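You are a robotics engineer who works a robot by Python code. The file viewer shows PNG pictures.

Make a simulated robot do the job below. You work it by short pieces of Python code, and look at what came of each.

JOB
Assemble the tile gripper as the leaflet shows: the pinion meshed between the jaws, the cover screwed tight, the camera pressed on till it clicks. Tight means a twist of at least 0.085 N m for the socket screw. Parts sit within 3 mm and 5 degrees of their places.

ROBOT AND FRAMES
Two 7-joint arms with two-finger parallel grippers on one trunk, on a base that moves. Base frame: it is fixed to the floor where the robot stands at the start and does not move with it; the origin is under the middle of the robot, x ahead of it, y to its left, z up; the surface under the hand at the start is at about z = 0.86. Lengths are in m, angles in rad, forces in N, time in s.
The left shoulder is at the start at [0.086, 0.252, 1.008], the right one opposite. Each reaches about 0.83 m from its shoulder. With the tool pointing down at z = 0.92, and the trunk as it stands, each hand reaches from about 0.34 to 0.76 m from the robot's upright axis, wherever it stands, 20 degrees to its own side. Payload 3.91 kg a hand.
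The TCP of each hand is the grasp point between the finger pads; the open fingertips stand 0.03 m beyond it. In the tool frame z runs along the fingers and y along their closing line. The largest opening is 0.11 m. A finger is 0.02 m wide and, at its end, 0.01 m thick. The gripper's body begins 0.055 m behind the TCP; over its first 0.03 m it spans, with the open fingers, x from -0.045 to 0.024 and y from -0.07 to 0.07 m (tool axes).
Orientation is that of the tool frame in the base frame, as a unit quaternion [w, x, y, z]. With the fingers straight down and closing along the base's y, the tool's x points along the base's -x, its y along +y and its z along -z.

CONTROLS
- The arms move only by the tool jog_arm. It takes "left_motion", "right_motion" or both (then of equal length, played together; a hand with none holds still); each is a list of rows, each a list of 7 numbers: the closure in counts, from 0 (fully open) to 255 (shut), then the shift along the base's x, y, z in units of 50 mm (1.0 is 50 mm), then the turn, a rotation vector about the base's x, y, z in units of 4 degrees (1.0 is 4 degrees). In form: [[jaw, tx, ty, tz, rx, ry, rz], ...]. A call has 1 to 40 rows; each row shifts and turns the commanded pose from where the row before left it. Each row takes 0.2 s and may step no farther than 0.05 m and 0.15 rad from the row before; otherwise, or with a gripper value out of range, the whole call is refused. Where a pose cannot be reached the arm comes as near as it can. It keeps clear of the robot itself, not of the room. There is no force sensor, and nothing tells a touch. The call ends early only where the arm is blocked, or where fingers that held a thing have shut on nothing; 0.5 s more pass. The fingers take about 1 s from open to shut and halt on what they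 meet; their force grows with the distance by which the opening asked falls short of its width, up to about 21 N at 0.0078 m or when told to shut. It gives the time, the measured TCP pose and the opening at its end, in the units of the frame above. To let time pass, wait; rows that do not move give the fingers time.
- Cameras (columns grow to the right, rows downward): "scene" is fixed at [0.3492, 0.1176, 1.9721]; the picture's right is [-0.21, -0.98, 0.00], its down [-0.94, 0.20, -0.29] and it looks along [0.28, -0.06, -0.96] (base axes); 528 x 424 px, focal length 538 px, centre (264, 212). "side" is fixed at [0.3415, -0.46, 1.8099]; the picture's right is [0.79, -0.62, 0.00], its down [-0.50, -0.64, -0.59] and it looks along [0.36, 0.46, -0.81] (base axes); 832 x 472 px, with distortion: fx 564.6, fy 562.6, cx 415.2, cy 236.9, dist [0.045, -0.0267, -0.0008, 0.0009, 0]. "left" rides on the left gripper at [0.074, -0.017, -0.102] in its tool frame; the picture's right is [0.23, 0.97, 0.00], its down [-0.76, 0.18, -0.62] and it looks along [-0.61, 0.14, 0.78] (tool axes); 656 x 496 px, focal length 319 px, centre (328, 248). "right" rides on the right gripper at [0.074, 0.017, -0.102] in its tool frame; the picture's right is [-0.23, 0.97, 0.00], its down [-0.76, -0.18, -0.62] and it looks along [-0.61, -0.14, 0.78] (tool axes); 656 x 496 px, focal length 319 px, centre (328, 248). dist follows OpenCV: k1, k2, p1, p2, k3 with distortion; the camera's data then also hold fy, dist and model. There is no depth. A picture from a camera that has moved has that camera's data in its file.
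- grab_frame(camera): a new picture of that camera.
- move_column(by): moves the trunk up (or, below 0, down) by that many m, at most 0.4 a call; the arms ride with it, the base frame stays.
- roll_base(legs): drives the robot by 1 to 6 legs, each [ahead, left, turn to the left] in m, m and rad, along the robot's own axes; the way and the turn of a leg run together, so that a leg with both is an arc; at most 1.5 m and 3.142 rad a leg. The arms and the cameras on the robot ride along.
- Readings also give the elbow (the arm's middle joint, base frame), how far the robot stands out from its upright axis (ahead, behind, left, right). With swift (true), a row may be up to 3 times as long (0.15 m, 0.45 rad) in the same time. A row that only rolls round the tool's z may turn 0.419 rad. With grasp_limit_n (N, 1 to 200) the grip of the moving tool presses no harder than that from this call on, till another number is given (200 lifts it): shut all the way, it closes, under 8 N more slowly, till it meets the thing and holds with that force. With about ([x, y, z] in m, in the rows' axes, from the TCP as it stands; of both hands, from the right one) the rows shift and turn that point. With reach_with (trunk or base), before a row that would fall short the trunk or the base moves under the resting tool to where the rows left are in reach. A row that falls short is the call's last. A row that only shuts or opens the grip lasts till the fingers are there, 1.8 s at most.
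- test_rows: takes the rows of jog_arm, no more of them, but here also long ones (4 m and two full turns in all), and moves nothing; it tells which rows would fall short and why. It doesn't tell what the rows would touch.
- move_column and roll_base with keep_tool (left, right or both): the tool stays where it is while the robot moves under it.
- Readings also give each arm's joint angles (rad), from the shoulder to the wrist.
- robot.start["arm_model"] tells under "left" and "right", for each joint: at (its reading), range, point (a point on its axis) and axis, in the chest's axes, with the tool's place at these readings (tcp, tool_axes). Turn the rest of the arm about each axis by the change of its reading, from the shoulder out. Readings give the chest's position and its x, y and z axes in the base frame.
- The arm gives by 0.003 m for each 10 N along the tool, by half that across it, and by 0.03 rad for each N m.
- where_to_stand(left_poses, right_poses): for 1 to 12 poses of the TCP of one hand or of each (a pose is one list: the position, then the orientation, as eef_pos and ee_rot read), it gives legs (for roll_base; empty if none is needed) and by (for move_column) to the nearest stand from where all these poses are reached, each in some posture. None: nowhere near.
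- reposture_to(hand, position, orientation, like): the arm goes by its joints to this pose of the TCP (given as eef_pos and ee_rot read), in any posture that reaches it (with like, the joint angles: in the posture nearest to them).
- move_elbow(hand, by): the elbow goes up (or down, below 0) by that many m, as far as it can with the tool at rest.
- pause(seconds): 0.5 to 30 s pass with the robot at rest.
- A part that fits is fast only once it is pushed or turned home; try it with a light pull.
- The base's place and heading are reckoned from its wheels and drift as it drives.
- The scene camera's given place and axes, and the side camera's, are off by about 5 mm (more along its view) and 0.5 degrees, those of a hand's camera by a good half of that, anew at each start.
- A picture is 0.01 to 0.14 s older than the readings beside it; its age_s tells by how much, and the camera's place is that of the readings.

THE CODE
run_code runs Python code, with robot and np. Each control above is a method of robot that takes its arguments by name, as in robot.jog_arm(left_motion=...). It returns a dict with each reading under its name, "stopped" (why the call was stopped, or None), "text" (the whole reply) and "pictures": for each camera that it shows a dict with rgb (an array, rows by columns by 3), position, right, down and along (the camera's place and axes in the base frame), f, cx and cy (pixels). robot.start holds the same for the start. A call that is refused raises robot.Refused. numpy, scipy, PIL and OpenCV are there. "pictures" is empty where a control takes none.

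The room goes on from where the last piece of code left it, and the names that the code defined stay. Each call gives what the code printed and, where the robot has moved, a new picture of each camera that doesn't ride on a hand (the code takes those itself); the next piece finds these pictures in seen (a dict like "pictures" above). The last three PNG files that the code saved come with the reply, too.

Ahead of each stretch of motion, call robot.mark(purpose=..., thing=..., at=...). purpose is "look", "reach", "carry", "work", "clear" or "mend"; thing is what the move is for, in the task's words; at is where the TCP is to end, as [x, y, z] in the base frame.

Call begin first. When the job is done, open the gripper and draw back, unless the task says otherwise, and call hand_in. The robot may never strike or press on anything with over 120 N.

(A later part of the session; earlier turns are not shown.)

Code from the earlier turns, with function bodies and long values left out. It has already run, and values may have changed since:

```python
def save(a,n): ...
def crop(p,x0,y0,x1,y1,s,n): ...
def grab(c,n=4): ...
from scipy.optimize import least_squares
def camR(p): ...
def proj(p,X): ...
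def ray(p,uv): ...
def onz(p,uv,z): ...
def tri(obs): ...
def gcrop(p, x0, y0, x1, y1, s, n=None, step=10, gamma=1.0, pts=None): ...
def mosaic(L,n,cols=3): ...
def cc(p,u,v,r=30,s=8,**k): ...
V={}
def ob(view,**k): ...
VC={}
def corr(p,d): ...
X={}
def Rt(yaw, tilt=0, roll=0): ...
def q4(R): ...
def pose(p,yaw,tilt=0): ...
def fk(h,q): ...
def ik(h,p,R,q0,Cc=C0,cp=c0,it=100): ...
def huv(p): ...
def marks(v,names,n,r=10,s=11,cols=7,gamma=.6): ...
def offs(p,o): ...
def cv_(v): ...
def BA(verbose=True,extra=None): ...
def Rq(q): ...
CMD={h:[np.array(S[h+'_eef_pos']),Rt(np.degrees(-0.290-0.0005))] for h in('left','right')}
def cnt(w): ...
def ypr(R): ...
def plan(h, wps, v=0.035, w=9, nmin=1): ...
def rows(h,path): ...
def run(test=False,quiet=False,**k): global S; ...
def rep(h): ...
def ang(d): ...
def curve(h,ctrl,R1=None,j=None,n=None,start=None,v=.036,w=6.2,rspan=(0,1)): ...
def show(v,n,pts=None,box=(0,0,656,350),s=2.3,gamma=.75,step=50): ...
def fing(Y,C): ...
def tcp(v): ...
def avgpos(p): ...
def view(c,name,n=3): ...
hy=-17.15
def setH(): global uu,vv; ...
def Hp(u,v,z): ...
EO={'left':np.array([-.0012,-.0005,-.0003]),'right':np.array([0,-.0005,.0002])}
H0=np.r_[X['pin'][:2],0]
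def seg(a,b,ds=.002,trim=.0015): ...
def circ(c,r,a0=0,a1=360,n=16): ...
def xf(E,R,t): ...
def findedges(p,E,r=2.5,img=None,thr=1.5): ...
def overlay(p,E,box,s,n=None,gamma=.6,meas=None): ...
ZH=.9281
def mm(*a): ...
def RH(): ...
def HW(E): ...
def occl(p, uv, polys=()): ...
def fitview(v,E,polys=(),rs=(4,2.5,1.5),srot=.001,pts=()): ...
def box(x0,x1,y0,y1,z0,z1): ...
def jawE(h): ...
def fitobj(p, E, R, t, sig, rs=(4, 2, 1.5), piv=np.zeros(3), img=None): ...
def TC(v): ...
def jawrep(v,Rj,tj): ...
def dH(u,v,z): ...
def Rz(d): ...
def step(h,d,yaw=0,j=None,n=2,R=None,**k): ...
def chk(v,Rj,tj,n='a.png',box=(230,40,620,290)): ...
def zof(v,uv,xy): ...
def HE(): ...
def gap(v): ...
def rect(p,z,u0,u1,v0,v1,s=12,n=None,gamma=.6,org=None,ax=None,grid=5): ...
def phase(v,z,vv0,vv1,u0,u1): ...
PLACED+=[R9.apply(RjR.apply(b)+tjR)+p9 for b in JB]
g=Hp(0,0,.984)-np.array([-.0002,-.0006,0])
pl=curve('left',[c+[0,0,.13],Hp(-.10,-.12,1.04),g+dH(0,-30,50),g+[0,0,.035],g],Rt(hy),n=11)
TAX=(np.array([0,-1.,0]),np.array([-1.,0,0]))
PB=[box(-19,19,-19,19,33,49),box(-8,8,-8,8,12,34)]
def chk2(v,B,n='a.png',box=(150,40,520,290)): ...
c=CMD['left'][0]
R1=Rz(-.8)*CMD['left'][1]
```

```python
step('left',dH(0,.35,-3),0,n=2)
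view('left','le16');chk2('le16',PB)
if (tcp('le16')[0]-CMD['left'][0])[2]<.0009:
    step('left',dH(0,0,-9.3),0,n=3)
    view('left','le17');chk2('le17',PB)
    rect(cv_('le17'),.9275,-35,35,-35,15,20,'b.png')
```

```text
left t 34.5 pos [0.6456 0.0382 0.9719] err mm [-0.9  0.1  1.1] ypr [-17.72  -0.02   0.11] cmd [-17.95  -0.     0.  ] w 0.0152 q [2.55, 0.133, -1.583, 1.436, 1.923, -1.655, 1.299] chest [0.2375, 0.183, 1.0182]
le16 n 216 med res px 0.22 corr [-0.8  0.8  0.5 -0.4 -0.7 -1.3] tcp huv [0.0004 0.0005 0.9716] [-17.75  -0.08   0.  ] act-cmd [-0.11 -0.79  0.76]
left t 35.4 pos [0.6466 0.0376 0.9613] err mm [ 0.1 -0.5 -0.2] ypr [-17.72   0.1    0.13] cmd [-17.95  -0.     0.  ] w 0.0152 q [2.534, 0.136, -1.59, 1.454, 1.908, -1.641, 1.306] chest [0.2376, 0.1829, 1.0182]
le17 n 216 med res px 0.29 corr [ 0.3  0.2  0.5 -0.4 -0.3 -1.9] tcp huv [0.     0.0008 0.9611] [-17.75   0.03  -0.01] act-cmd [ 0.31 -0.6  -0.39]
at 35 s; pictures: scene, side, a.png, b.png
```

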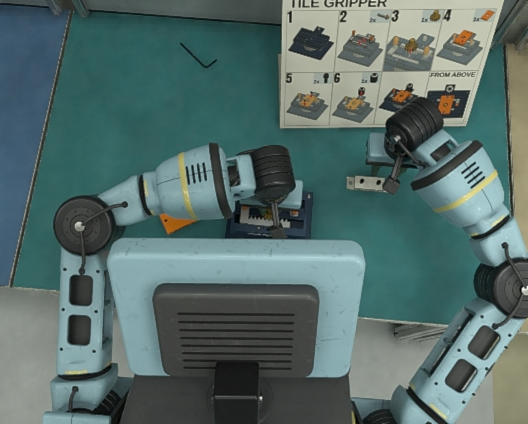

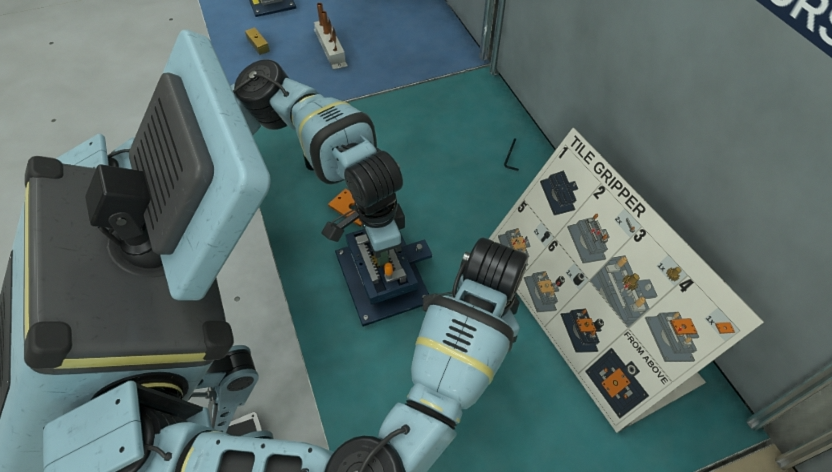

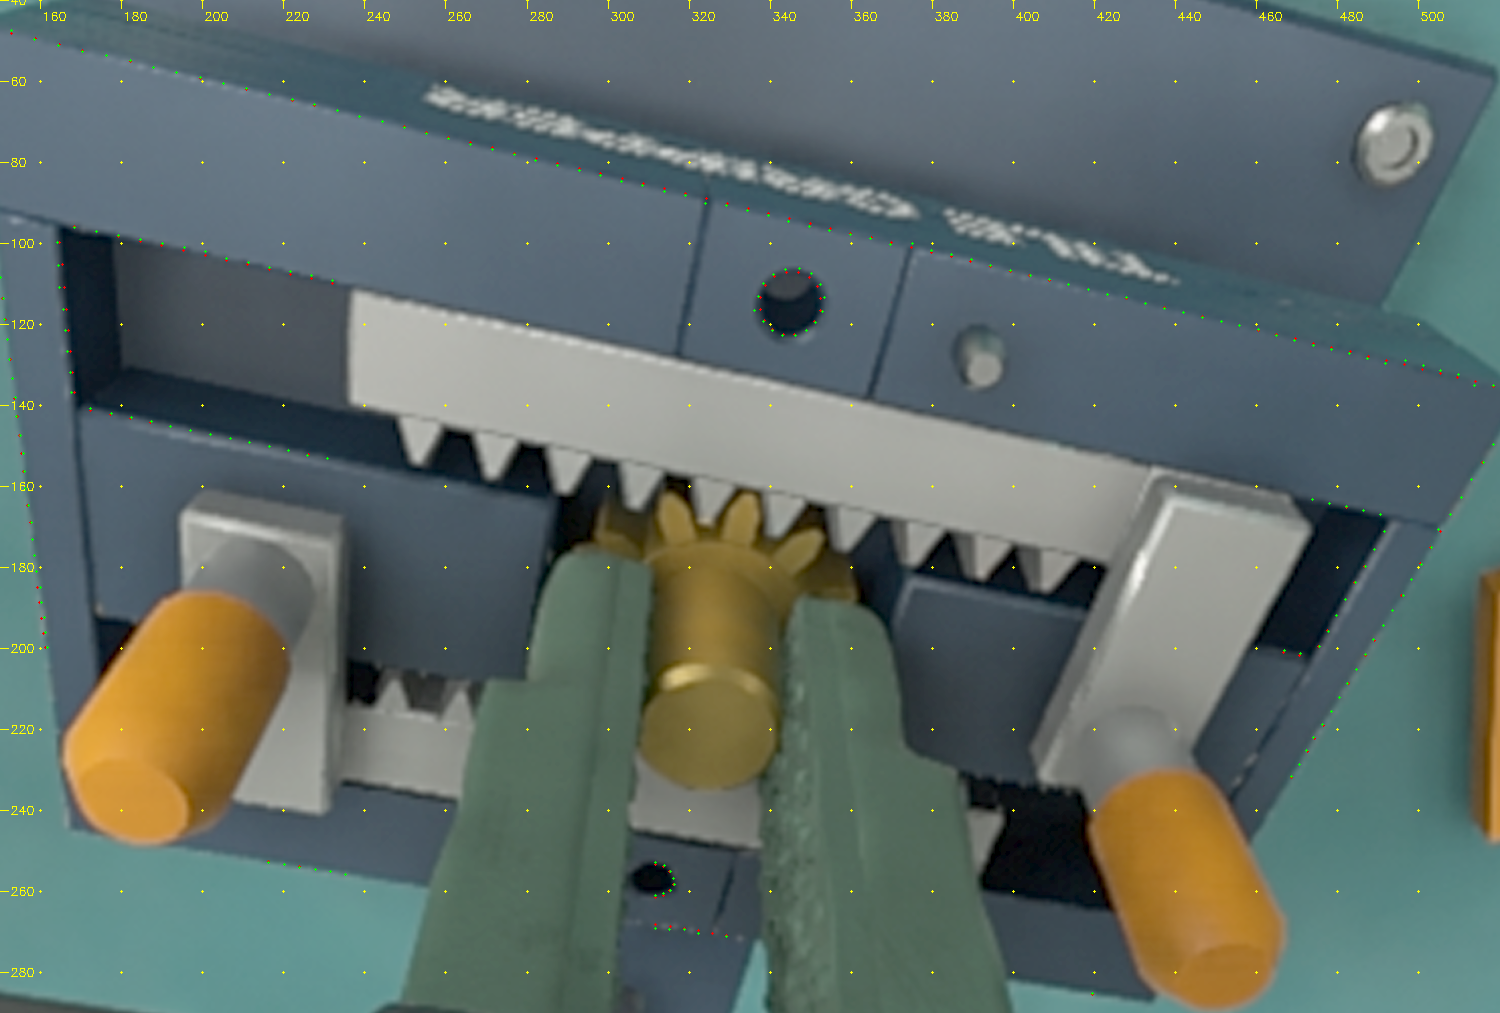

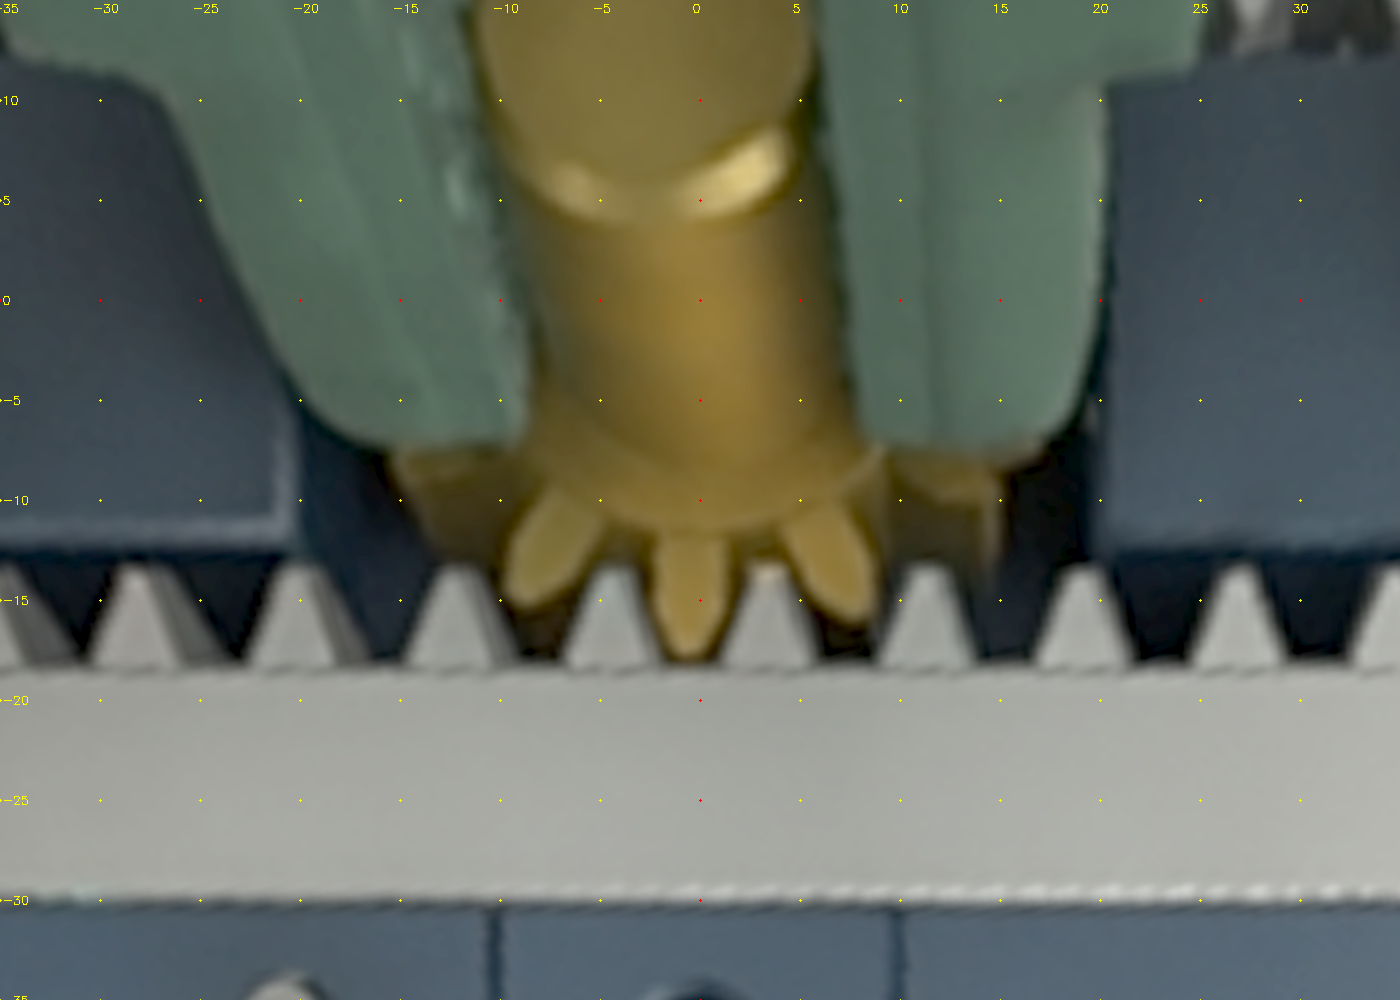

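```python
PLACED+=[RH().apply(b)+H0+[0,0,ZH] for b in(box(-18,18,-18,18,-2,0),box(-8,8,-8,8,0,21))]
ac=ang(X['cvS2']-X['cvS1']);print(ac,ang(X['cvD2']-X['cvD1']),np.linalg.norm(X['cvS2']-X['cvS1']),np.linalg.norm(X['cvD2']-X['cvD1']))
EO['left']=np.array([0,-.0005,0])
c=CMD['left'][0];g=np.r_[X['cvC'][:2],.925]-EO['left']
robot.mark(purpose='clear',thing='pinion',at=(c+[0,0,.06]).tolist())
pl=plan('left',[(None,None,cnt(.03),1)])
pl+=curve('left',[c+[0,0,.055]],start=pl[-1],n=3)
run(left=pl);view('left','le18');chk2('le18',[],'b.png',box=(170,20,500,260))
robot.mark(purpose='reach',thing='cover',at=np.r_[X['cvC'][:2],.89].tolist())
c=CMD['left'][0]
pl=curve('left',[c+dH(-10,0,20),g+[0,0,.135],g+[0,0,.08],g],Rt(ac+90),0,n=9)
print([huv(a[0]).tolist() for a in pl])
run(left=pl);view('left','le19');show('le19','a.png',list(X.values()))
```

```text
-76.1275698118308 -102.65076077519085 0.07591805633299356 0.08499373977591276
left t 36.8 pos [0.6456 0.0376 1.0164] err mm [-0.9 -0.5 -0.1] ypr [-17.72   0.1    0.13] cmd [-17.95  -0.     0.  ] w 0.0304 q [2.616, 0.112, -1.55, 1.356, 1.976, -1.726, 1.262] chest [0.2373, 0.1829, 1.0182]
le18 n 256 med res px 0.22 corr [ 0.4  0.1  1.2 -0.2 -0.1 -1.2] tcp huv [0.0002 0.0005 1.0159] [-17.74   0.08  -0.01] act-cmd [-0.01 -0.63 -0.56]
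[[-0.0151, 0.0002, 1.0251], [-0.0407, -0.0001, 1.0314], [-0.0735, -0.0005, 1.0348], [-0.1104, -0.001, 1.0335], [-0.1471, -0.0014, 1.0234], [-0.1747, -0.0018, 0.9996], [-0.1854, -0.0019, 0.9686], [-0.1873, -0.002, 0.9423], [-0.1875, -0.002, 0.925]]
left t 39.1 pos [0.7007 0.2174 0.9242] err mm [ 1.3 -0.1 -0.8] ypr [13.78 -0.01 -0.11] cmd [13.87 -0.    0.  ] w 0.1099 q [2.532, 0.668, -1.695, 1.831, 1.854, -1.59, 1.682] chest [0.2375, 0.1829, 1.0181]
at 39 s; pictures: scene, side, b.png, a.png
```

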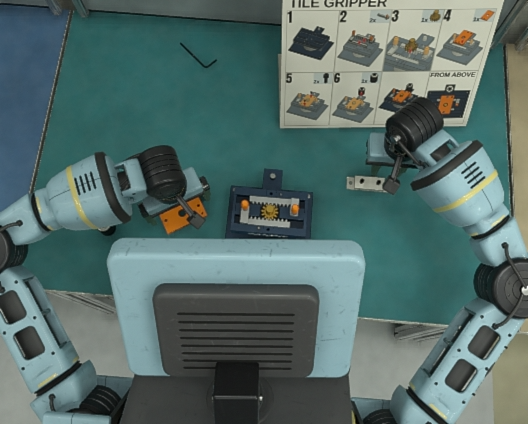

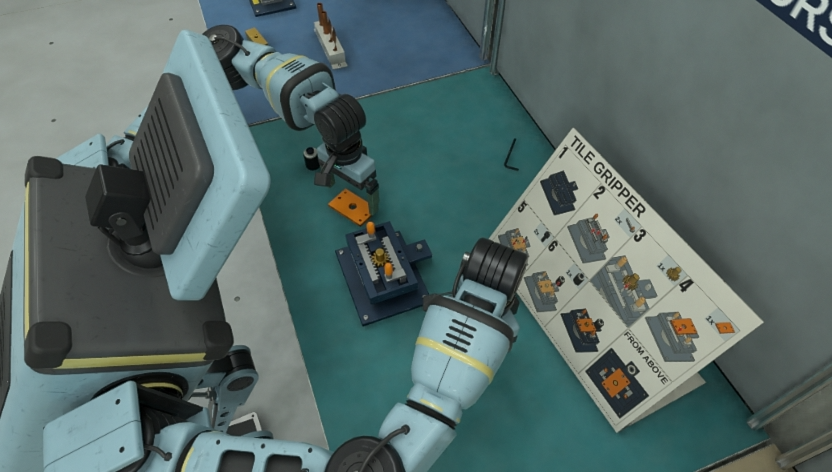

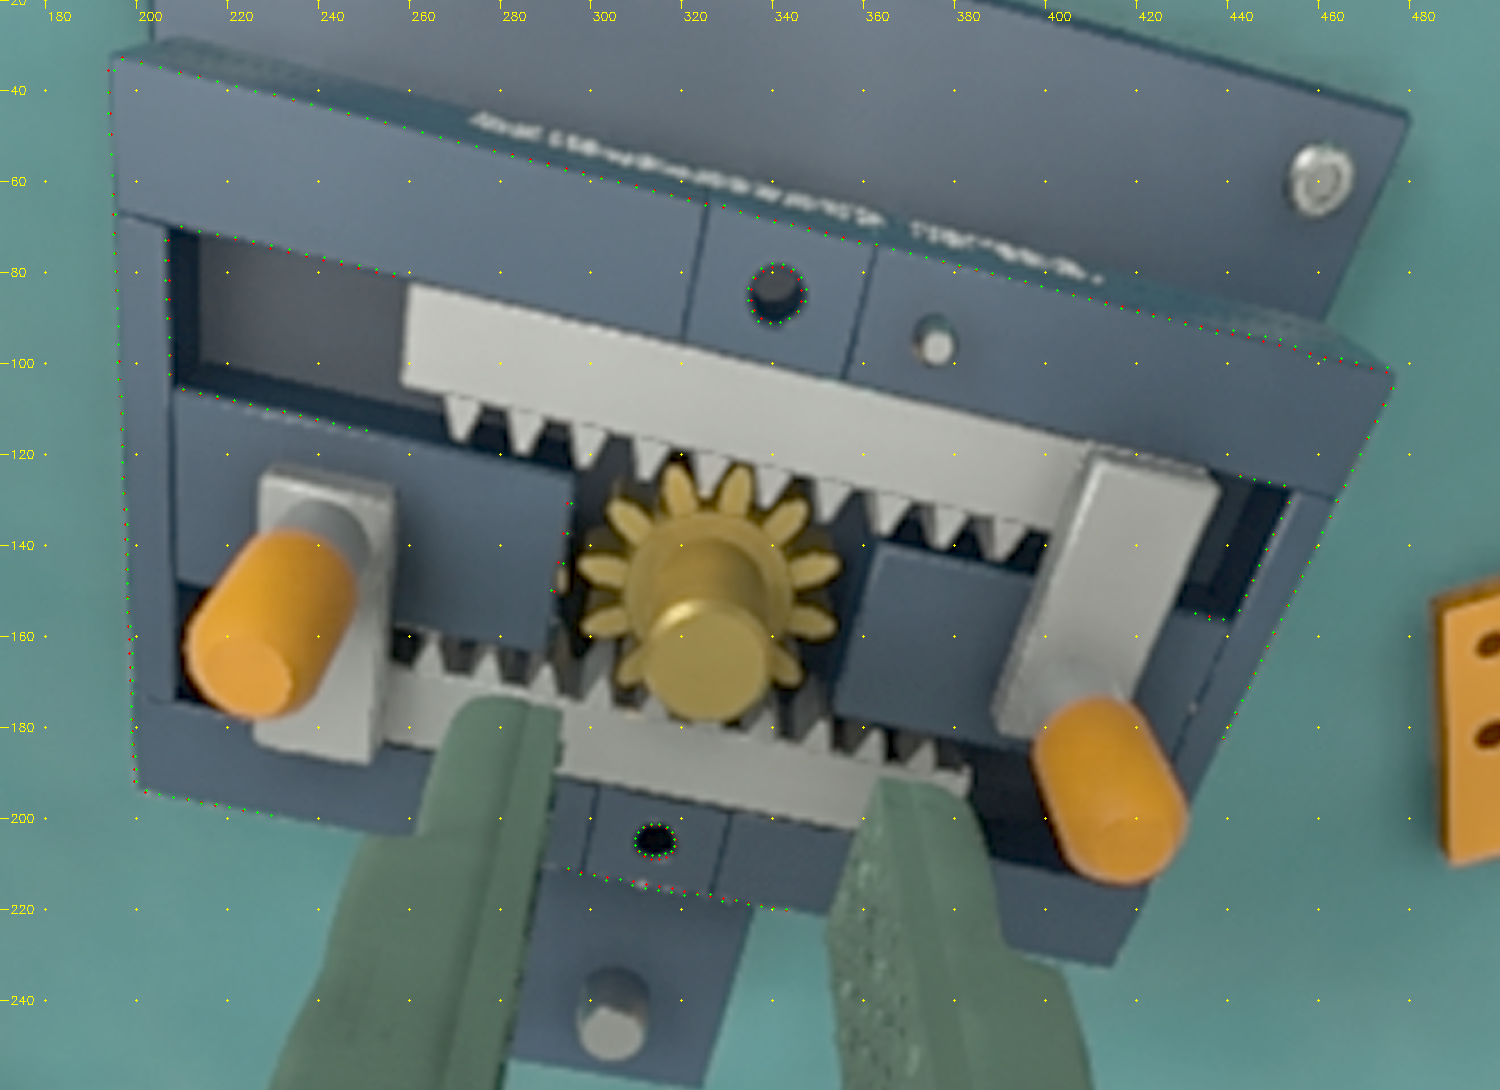

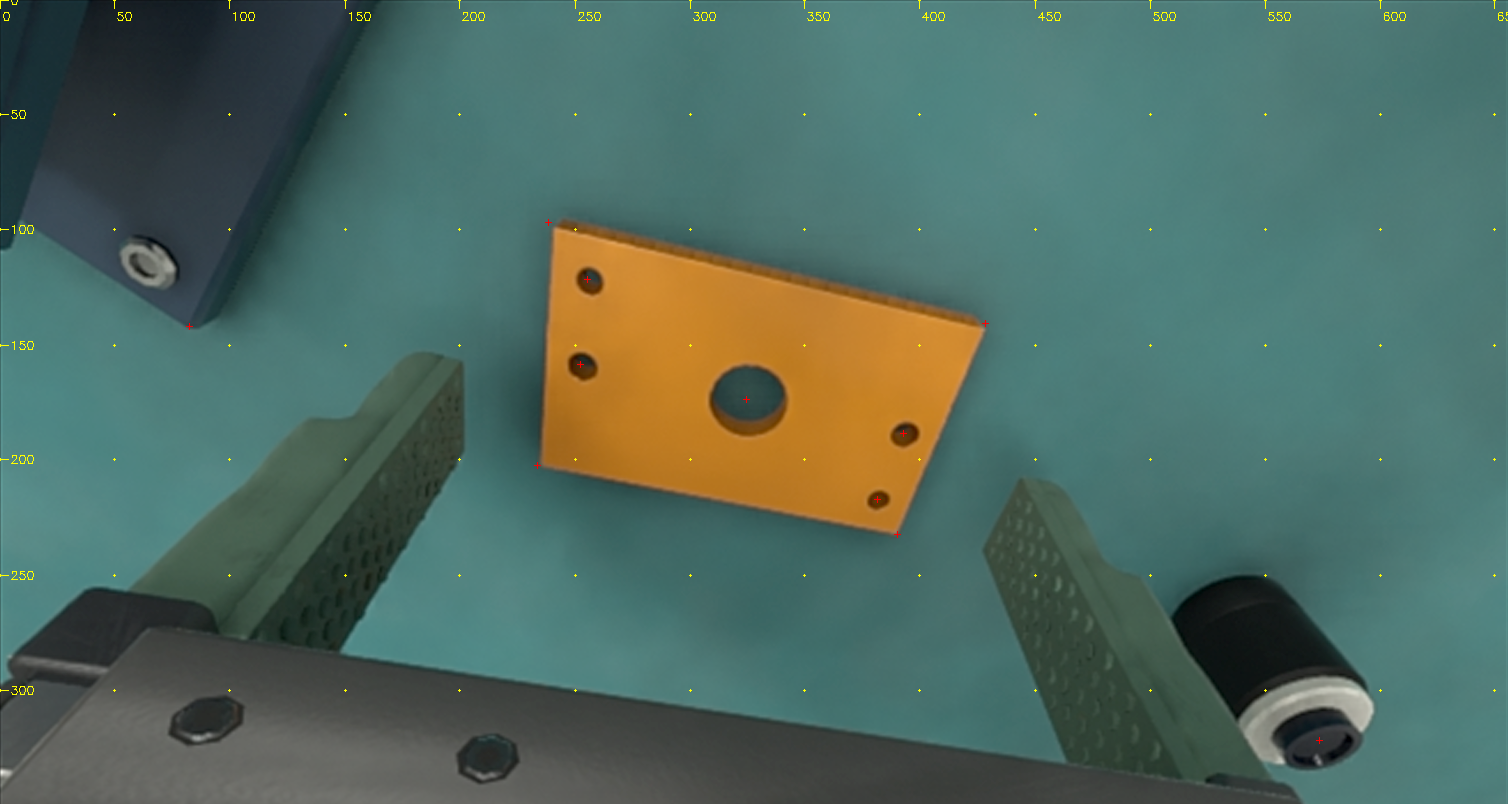

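```python
CP=dict(a=28.4,b=45.8,rs=3.1,rd=2.7,rc=9.5)
def covE(parts=False):
    a,b=CP['a'],CP['b']
    L=dict(c=circ(mm(0,0,0),CP['rc']/1e3,n=32))
    for s in(1,-1):
        L['s%d'%s]=circ(mm(0,38*s,0),CP['rs']/1e3);L['d%d'%s]=circ(mm(19*s,38*s,0),CP['rd']/1e3)
        L['a%d'%s]=seg(mm(a*s,-b,0),mm(a*s,b,0),.004);L['b%d'%s]=seg(mm(-a,b*s,0),mm(a,b*s,0),.004)
    return L if parts else np.vstack(list(L.values()))
p,R=tcp('le19');Rc=R.inv()*Rz(ac-90);tc=R.inv().apply(X['cvC']-p)
L=covE(True);Eh=np.vstack([L[k] for k in L if k[0] in 'csd'])
Rc,tc,m=fitobj(TC('le19'),Eh,Rc,tc,[.002,.002,.002,.002,.002,.03],rs=(3,2,1.5))
print(tc,np.degrees(Rc.as_euler('ZYX')))
def resid(p,L,R,t):
    for k,E in L.items():
        m,nn,ok,g=findedges(p,xf(E,R,t),1.5);n_=R.apply([0,0,1]);Q=[]
        for q in m[ok]:
            d=ray(p,q);Q.append(R.inv().apply(p['position']+d*((t+R.apply([0,0,E[0,2]])-p['position'])@n_)/(d@n_)-t))
        Q=np.array(Q)*1e3
        if len(Q)<4: continue
        if k[0] in 'ab': print(k,np.round(np.median(Q[:,int(k[0]=='b')]),2))
        else:
            s=least_squares(lambda x:np.hypot(Q[:,0]-x[0],Q[:,1]-x[1])-x[2],[*Q[:,:2].mean(0),3],loss='soft_l1',f_scale=.15);print(k,np.round(s.x,2))
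resid(TC('le19'),L,Rc,tc)
overlay(TC('le19'),xf(covE(),Rc,tc),(225,85,440,240),7,'a.png',meas=m,gamma=.9)
print(p,CMD['left'][0])
```

```text
obj n 96 res 0.3 [-0.75 -0.59 -0.72 -0.34 -1.14  0.07]
[0.0006 0.0001 0.0575] [ -0.0458   0.1181 179.8932]
c [-0.02 -0.01  8.93]
s1 [-0.01 38.05  3.22]
d1 [19.04 38.07  2.74]
a1 28.03
b1 46.06
s-1 [ -0.01 -38.15   3.22]
d-1 [-18.99 -38.02   2.73]
a-1 -28.05
b-1 -46.16
[0.7005 0.2178 0.9238] [0.6994 0.2175 0.925 ]
at 39 s; pictures: a.png
```

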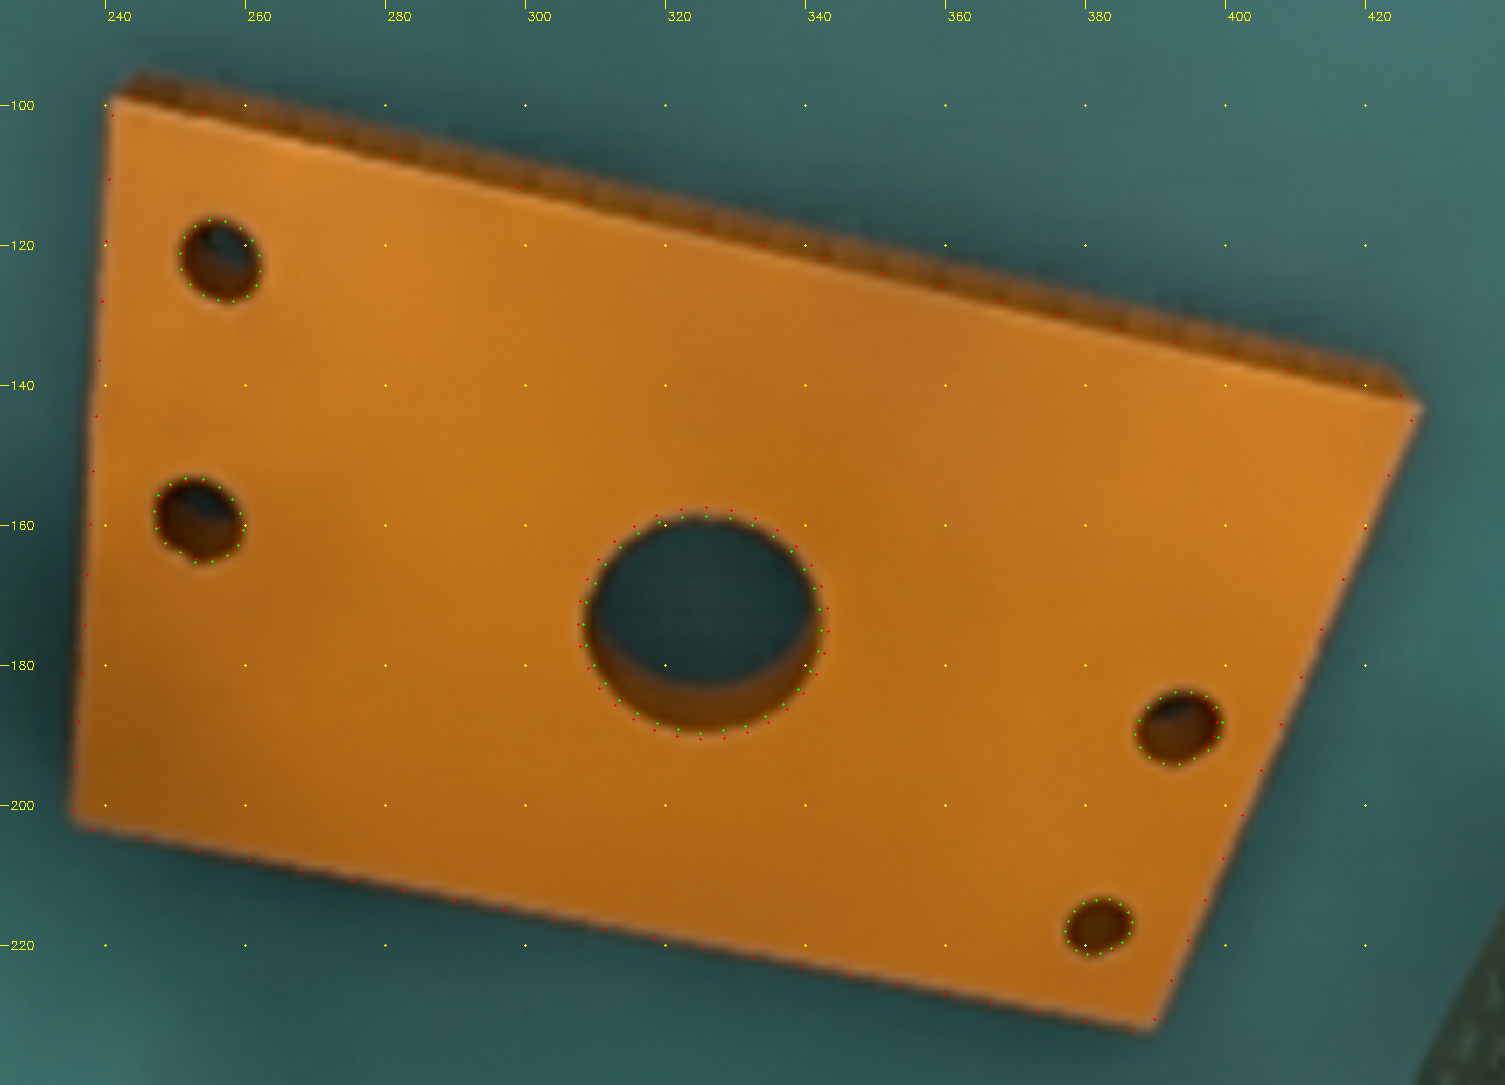

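```python
CP.update(a=28.03,b=46.05,rs=3.22,rd=2.74,rc=8.93)
Q=[]
for th_ in np.arange(5.5,9,.5):
    E=xf(np.vstack([circ(mm(0,0,-th_),.00893,-50,50,12),circ(mm(0,0,-th_),.00893,130,230,12)]),Rc,tc);E=E[E[:,0]<0]
    m,nn,ok,g=findedges(TC('le19'),E,2.);Q.append((th_,round(np.median(((m-proj(TC('le19'),E[:,:3]))*nn).sum(1)),2)))
print(Q)
run(left=curve('left',[CMD['left'][0]+[-.0004,0,-.0332]],None,cnt(.105),n=3))
view('left','le20')
Rc,tc,m=fitobj(TC('le20'),covE(),Rc,tc-[0,0,.0332],[.002,.002,.002,.002,.002,.03],rs=(4,2,1.5));print(tc,np.degrees(Rc.as_euler('ZYX')))
show('le20','a.png')
```

```text
[(np.float64(5.5), np.float64(-1.7)), (np.float64(6.0), np.float64(-1.3)), (np.float64(6.5), np.float64(-0.9)), (np.float64(7.0), np.float64(-0.6)), (np.float64(7.5), np.float64(-0.2)), (np.float64(8.0), np.float64(0.1)), (np.float64(8.5), np.float64(0.5))]
left t 40.0 pos [0.6983 0.2184 0.8899] err mm [-0.7  0.9 -1.9] ypr [13.78 -0.    0.  ] cmd [13.87 -0.    0.  ] w 0.1048 q [2.477, 0.677, -1.717, 1.864, 1.794, -1.541, 1.702] chest [0.2375, 0.1829, 1.0181]
obj n 170 res 0.1 [-1.27  0.59 -0.38  0.27 -0.48  0.09]
[-0.0007 -0.0005  0.0247] [ -0.0507   0.1454 179.9089]
at 40 s; pictures: scene, side, a.png
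```

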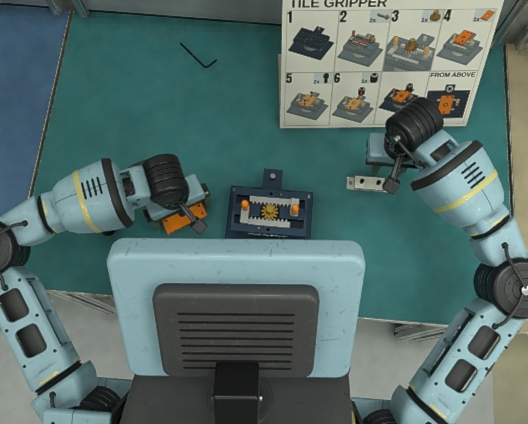

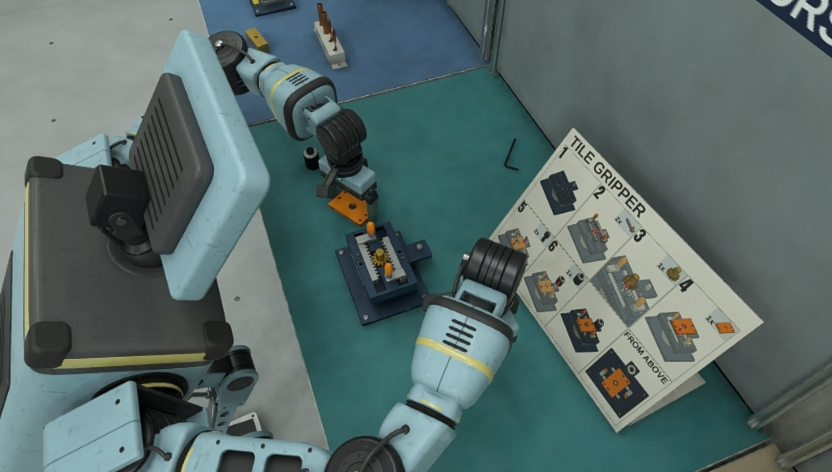

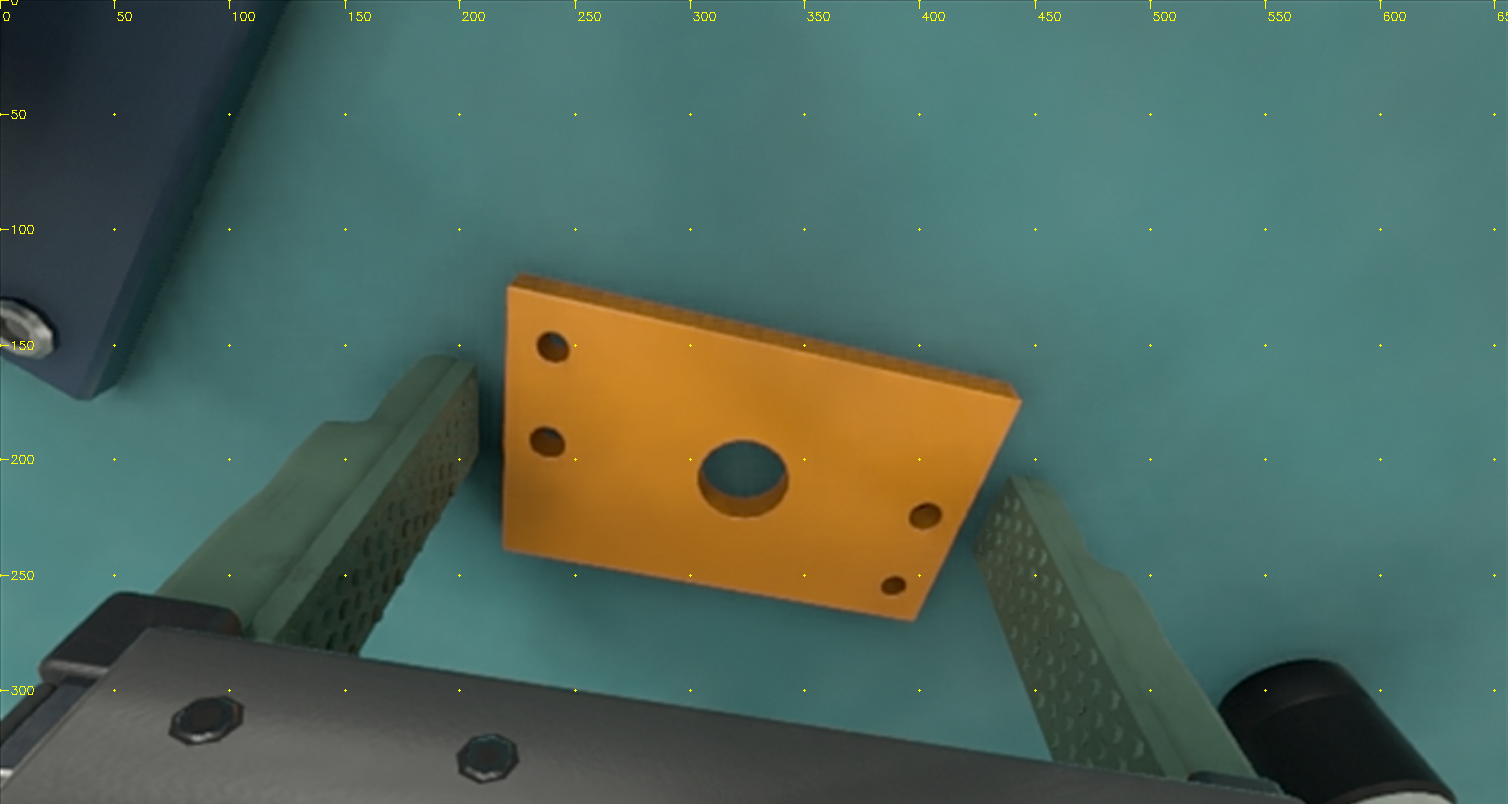

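```python
run(left=plan('left',[(CMD['left'][0]+[.0003,-.0003,-.0011],None,None,1),(None,None,255,1)]))
view('left','le21')
def covfit(v,Rc,tc,sr=.02):
    E=covE();E=E[~((np.abs(E[:,1])>.045)&(np.abs(E[:,0])<.03)&(xf(E,Rc,tc)[:,0]<.013))]
    R,t,m=fitobj(TC(v),E,Rc,tc,[.002,.002,.002,sr,sr,.03],rs=(4,2,1.5));print(t,np.degrees(R.as_euler('ZYX')));return R,t
Rc,tc=covfit('le21',Rc,tc-[0,0,.001])
c=CMD['left'][0];g=Hp(0,0,.987)-EO['left']
pl=curve('left',[c+[0,0,.16],c+[0,0,.17],g+[0,0,.08],g+[0,0,.08],g],Rt(hy+90),n=14,rspan=(.05,.8))
print([(huv(a[0]).tolist(),ypr(a[1])[0]) for a in pl])
run(test=True,left=pl)
```

```text
left t 41.1 pos [0.6984 0.2184 0.8896] err mm [-0.9  1.2 -1.1] ypr [13.78 -0.    0.  ] cmd [13.87 -0.    0.  ] w 0.0916 q [2.477, 0.677, -1.717, 1.864, 1.794, -1.541, 1.7] chest [0.2374, 0.1829, 1.0181]
obj n 150 res 0.1 [ 0.08 -0.51 -0.55  0.46 -0.54 -0.18]
[-0.0006  0.      0.0242] [ -0.0403   0.1763 179.9354]
[([-0.1871, -0.002, 0.904], np.float64(13.87)), ([-0.187, -0.002, 0.923], np.float64(17.05)), ([-0.1863, -0.002, 0.9466], np.float64(22.25)), ([-0.1836, -0.0019, 0.9738], np.float64(28.28)), ([-0.1756, -0.0019, 1.0029], np.float64(34.93)), ([-0.1573, -0.0017, 1.0288], np.float64(41.99)), ([-0.1291, -0.0014, 1.0456], np.float64(49.26)), ([-0.0972, -0.0011, 1.054], np.float64(56.53)), ([-0.0653, -0.0008, 1.0564], np.float64(63.59)), ([-0.0353, -0.0005, 1.0531], np.float64(70.24)), ([-0.0114, -0.0003, 1.0405], np.float64(72.85)), ([-0.002, -0.0002, 1.0192], np.float64(72.85)), ([-0.0006, -0.0001, 1.0003], np.float64(72.85)), ([-0.0005, -0.0001, 0.987], np.float64(72.85))]
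every row is in reach
at 41 s; pictures: scene, side
```

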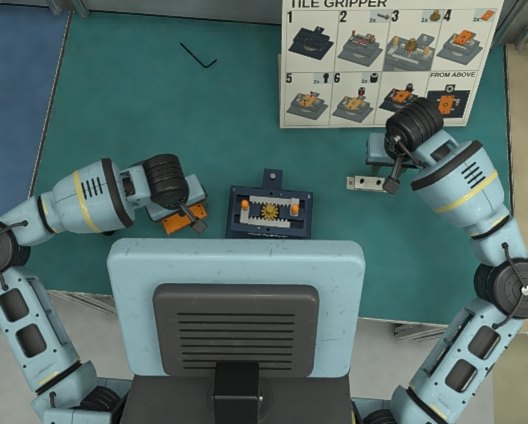

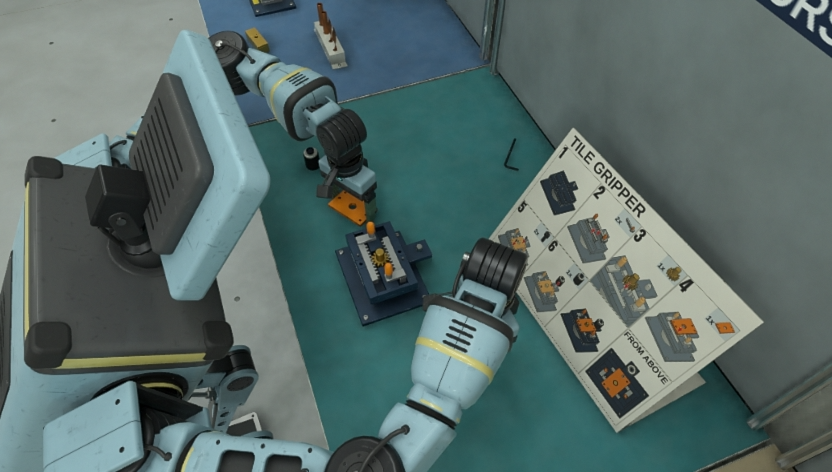

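```python
robot.mark(purpose='carry',thing='cover',at=Hp(0,0,.96).tolist())
run(left=pl);view('left','le22')
def covchk(v):
    global Rc,tc
    Rc,tc=covfit(v,Rc,tc)
    chk2(v,[Rc.apply(box(-28,28,-46,46,-8,0))+tc],box=(140,0,520,300))
    p,R=tcp(v);W=R*Rc
    print('cover ypr',np.round(W.as_euler('ZYX',degrees=True),2))
    for q in(mm(0,0,-8),mm(19,38,-8),mm(-19,-38,-8)): print(huv(R.apply(Rc.apply(q)+tc)+p))
covchk('le22')
```

```text
left t 44.4 pos [0.6461 0.0387 0.9863] err mm [ 0.1  0.4 -0.7] ypr [73.01 -0.02  0.16] cmd [72.85 -0.    0.  ] w 0.0916 q [2.697, 0.119, -1.744, 1.415, 2.089, -1.555, 2.812] chest [0.2377, 0.1832, 1.0202]
obj n 150 res 0.11 [ 0.04 -0.02  0.09 -0.08 -3.73 -0.36]
[-0.0006  0.0001  0.0241] [ -0.02     0.3898 179.9309]
le22 n 169 med res px 0.3 corr [-0.7 -2.  -0.7 -6.6  0.3 -2.5] tcp huv [0.0003 0.0006 0.9862] [73.14  0.36  0.15] act-cmd [ 0.47 -0.97 -0.84]
cover ypr [-106.84   -0.03   -0.22]
[-0.0004  0.0004  0.954 ]
[0.0184 0.0385 0.9539]
[-0.0192 -0.0377  0.9542]
at 44 s; pictures: scene, side, a.png
```

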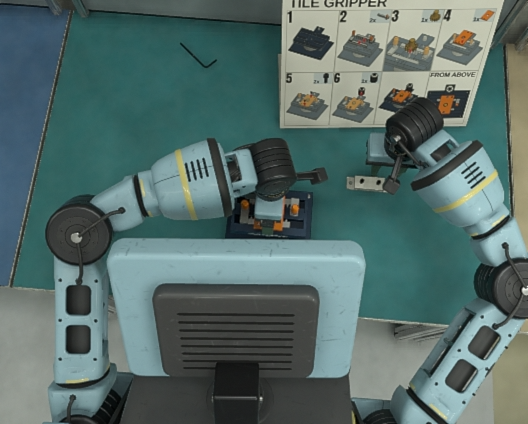

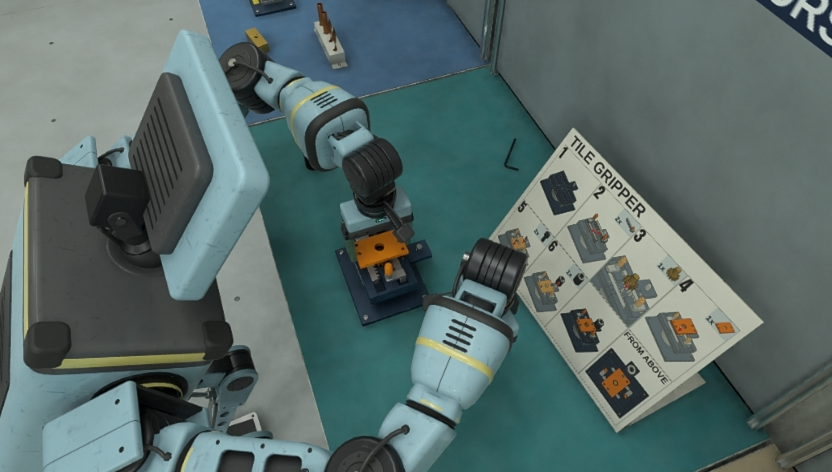

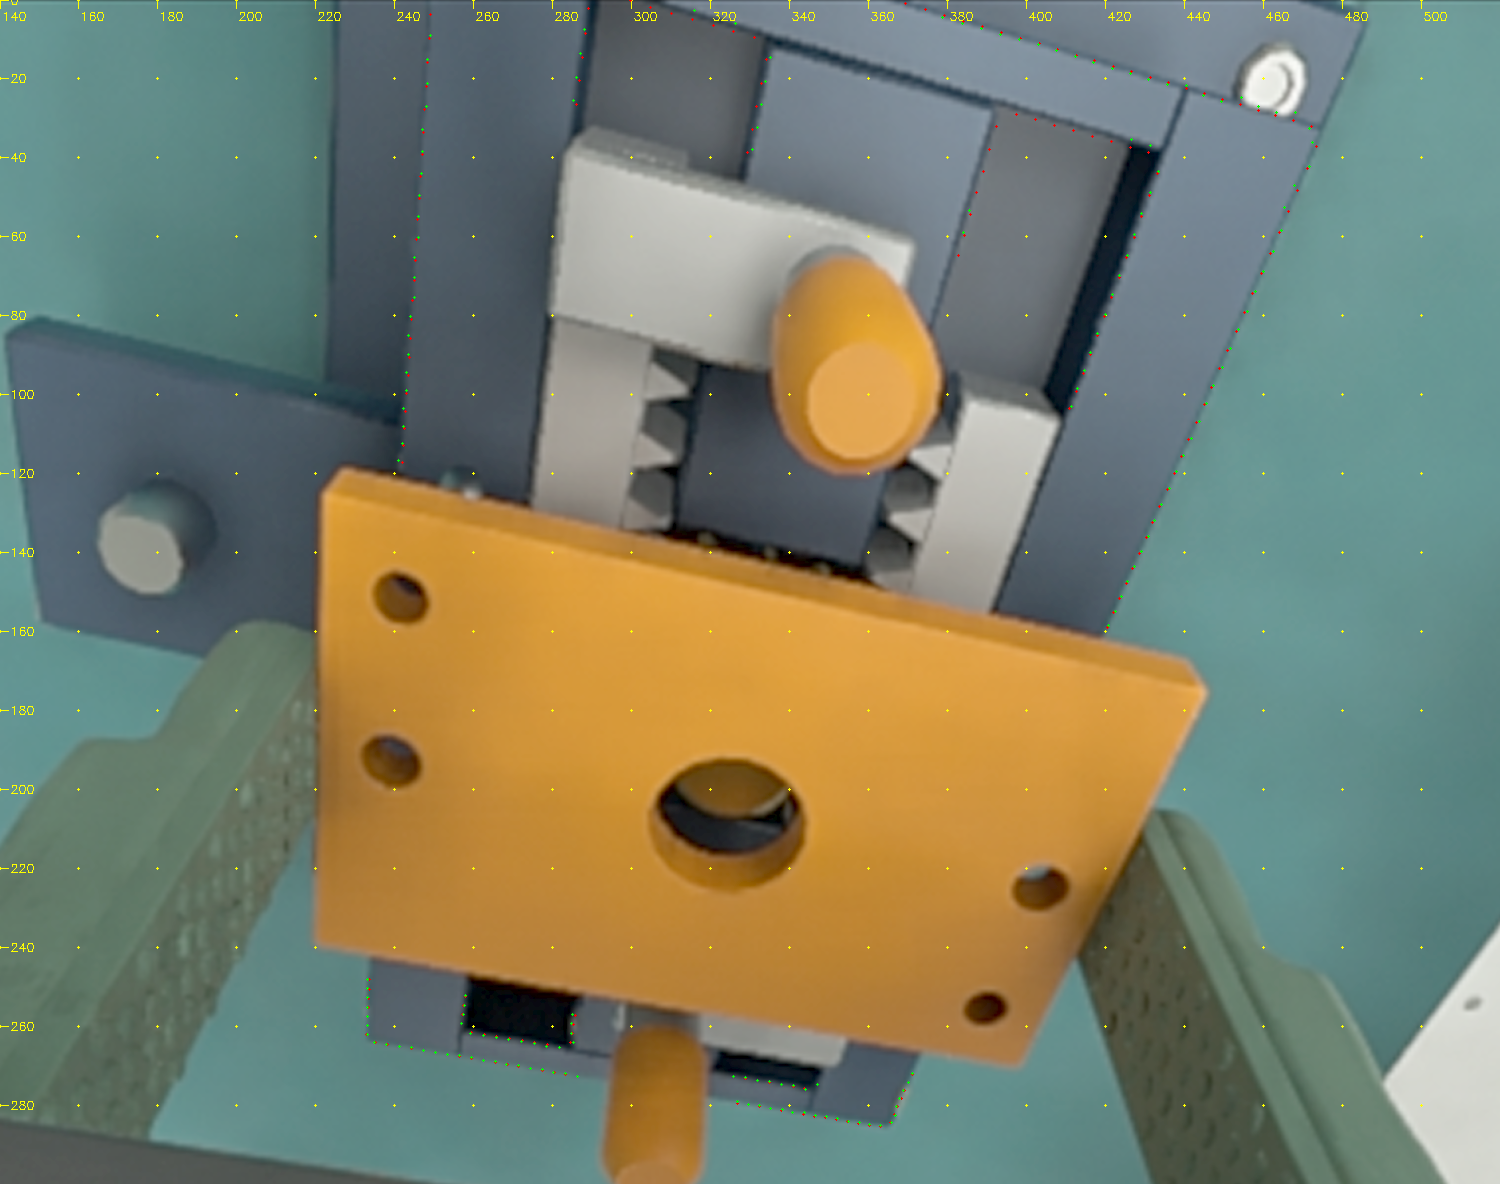

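```python
def HEp():
    L={}
    for s in(1,-1):
        L['bo%d'%s]=seg(mm(-75.6,45.5*s,0),mm(75.6,45.5*s,0));L['ao%d'%s]=seg(mm(75.6*s,-45.5,0),mm(75.6*s,45.5,0));L['bi%d'%s]=seg(mm(-69.6,30.35*s,0),mm(69.6,30.35*s,0))
        L['ai%d'%s]=np.vstack([seg(mm(69.6*s,12.4*t,0),mm(69.6*s,30.1*t,0)) for t in(1,-1)]);L['h%d'%s]=circ(mm(0,38*s,0),.003)
    L['stud']=circ(mm(0,78,-3.2),.005,n=24)
    return L
def hres(v,B):
    L=HEp();pol=[proj(TC(v),b) for b in B]+[proj(cv_(v),b) for b in PLACED]
    L={k:E[~occl(V[v],proj(cv_(v),HW(E)[:,:3]),pol)] for k,E in L.items()}
    resid(cv_(v),{k:E for k,E in L.items() if len(E)>3},RH(),H0+[0,0,ZH])
CB=[Rc.apply(box(-28,28,-46,46,-8,0))+tc]
print('le18');hres('le18',[]);print('le22');hres('le22',CB)
VC.pop('le22');fitview('le22',HW(HE()),[proj(TC('le22'),b) for b in CB]+[proj(cv_('le22'),b) for b in PLACED],srot=.0003);hres('le22',CB)
p,R=tcp('le22')
for q in(mm(0,0,-8),mm(19,38,-8),mm(-19,-38,-8)): print(huv(R.apply(Rc.apply(q)+tc)+p))
print(proj(cv_('le22'),X['bNR']))
mosaic([cc(V['le22'],462,21,15,16),cc(V['le22'],178,138,20,12),cc(V['le22'],325,208,24,10,gamma=.5)],'a.png')
```

```text
le18
bo1 45.58
ao1 75.6
ai1 69.88
h1 [ 0.09 37.65  2.88]
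bo-1 -45.45
ao-1 -75.6
bi-1 -30.59
ai-1 -69.6
h-1 [  0.02 -38.1    3.31]
stud [-0.07 78.29  5.2 ]
le22
bo1 45.54
ao1 75.44
bi1 30.41
ai1 69.78
bo-1 -45.64
ao-1 -75.42
bi-1 -30.33
ai-1 -69.78
stud [-0.32 78.11  5.05]
le22 n 162 med res px 0.24 corr [-0.9 -0.6  0.1 -0.2  0.2 -1.2] tcp huv [-0.0007  0.0006  0.9859] [73.08 -0.01  0.11] act-cmd [ 0.78  0.03 -1.09]
bo1 45.58
ao1 75.35
bi1 30.51
ai1 69.67
bo-1 -45.6
ao-1 -75.42
bi-1 -30.33
ai-1 -69.78
stud [-0.56 78.15  5.16]
[-0.0013  0.0005  0.9538]
[0.0176 0.0385 0.9538]
[-0.0201 -0.0376  0.9538]
[463.5083  20.9593]
at 44 s; pictures: a.png
```

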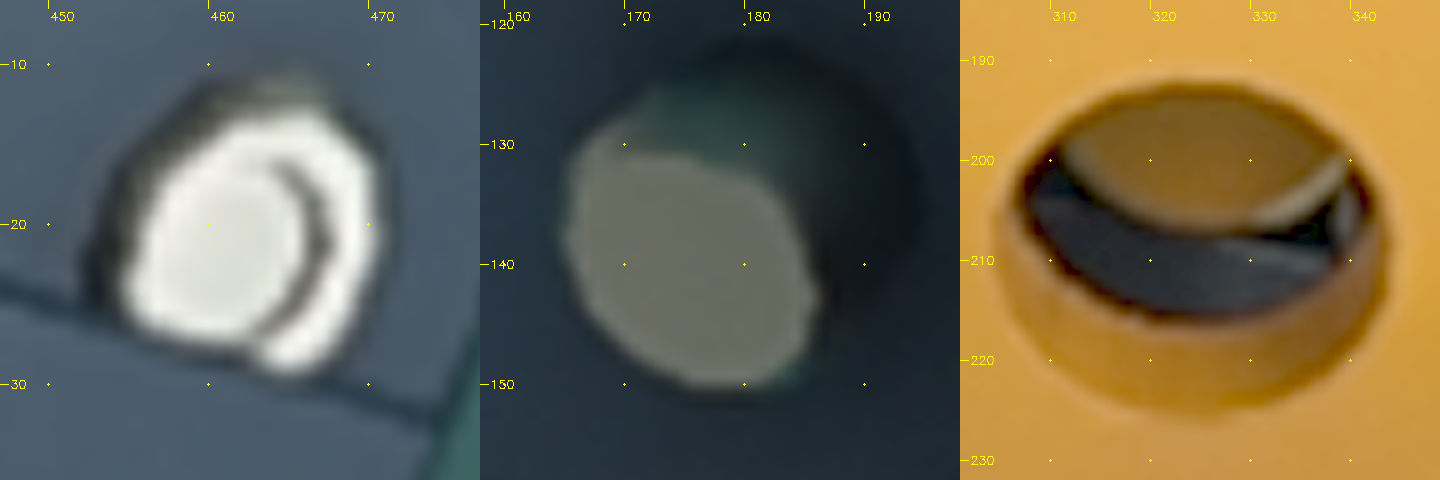

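```python
def HE():
    L=[]
    for s in(1,-1):
        L+=[seg(mm(-75.5,45.55*s,0),mm(75.5,45.55*s,0)),seg(mm(75.5*s,-45.5,0),mm(75.5*s,45.5,0)),seg(mm(-69.7,30.4*s,0),mm(69.7,30.4*s,0)),seg(mm(20.3*s,-12.3,0),mm(20.3*s,12.3,0)),circ(mm(0,38*s,0),.003)]
        for t in(1,-1): L+=[seg(mm(20.5*s,12.3*t,0),mm(69.6*s,12.3*t,0)),seg(mm(69.8*s,12.4*t,0),mm(69.8*s,30.1*t,0))]
    return np.vstack(L)
step('left',dH(.7,-.5,-18),-.25,n=3)
view('left','le23');covchk('le23')
CB=[Rc.apply(box(-28,28,-46,46,-8,0))+tc];hres('le23',CB)
mosaic([rect(cv_(v),.9483,-12,12,-12,12,30,grid=2) for v in('le18','le23')],'b.png',2)
```

```text
left t 45.4 pos [0.6448 0.0389 0.9691] err mm [-0.5  1.1  0.1] ypr [72.5  -0.09  0.07] cmd [72.6 -0.   0. ] w 0.0916 q [2.67, 0.12, -1.754, 1.442, 2.065, -1.525, 2.82] chest [0.2378, 0.1833, 1.0202]
obj n 140 res 0.11 [ 0.01  0.02  0.05 -0.77  2.37  0.3 ]
[-0.0006  0.      0.0241] [ -0.0369   0.2539 179.8868]
le23 n 187 med res px 0.26 corr [-1.2 -0.8  1.   3.6  2.2  0.7] tcp huv [-0.0002 -0.0001  0.9678] [72.52 -0.2   0.1 ] act-cmd [ 0.65  0.19 -1.2 ]
cover ypr [-107.45   -0.45   -0.22]
[-0.0006 -0.0002  0.9357]
[0.0186 0.0377 0.9357]
[-0.0198 -0.0381  0.9357]
bo1 45.53
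ao1 75.63
bi1 30.29
bo-1 -45.43
ao-1 -75.69
bi-1 -30.39
ai-1 -70.12
stud [-0.35 78.09  4.97]
at 45 s; pictures: scene, side, a.png, b.png
```

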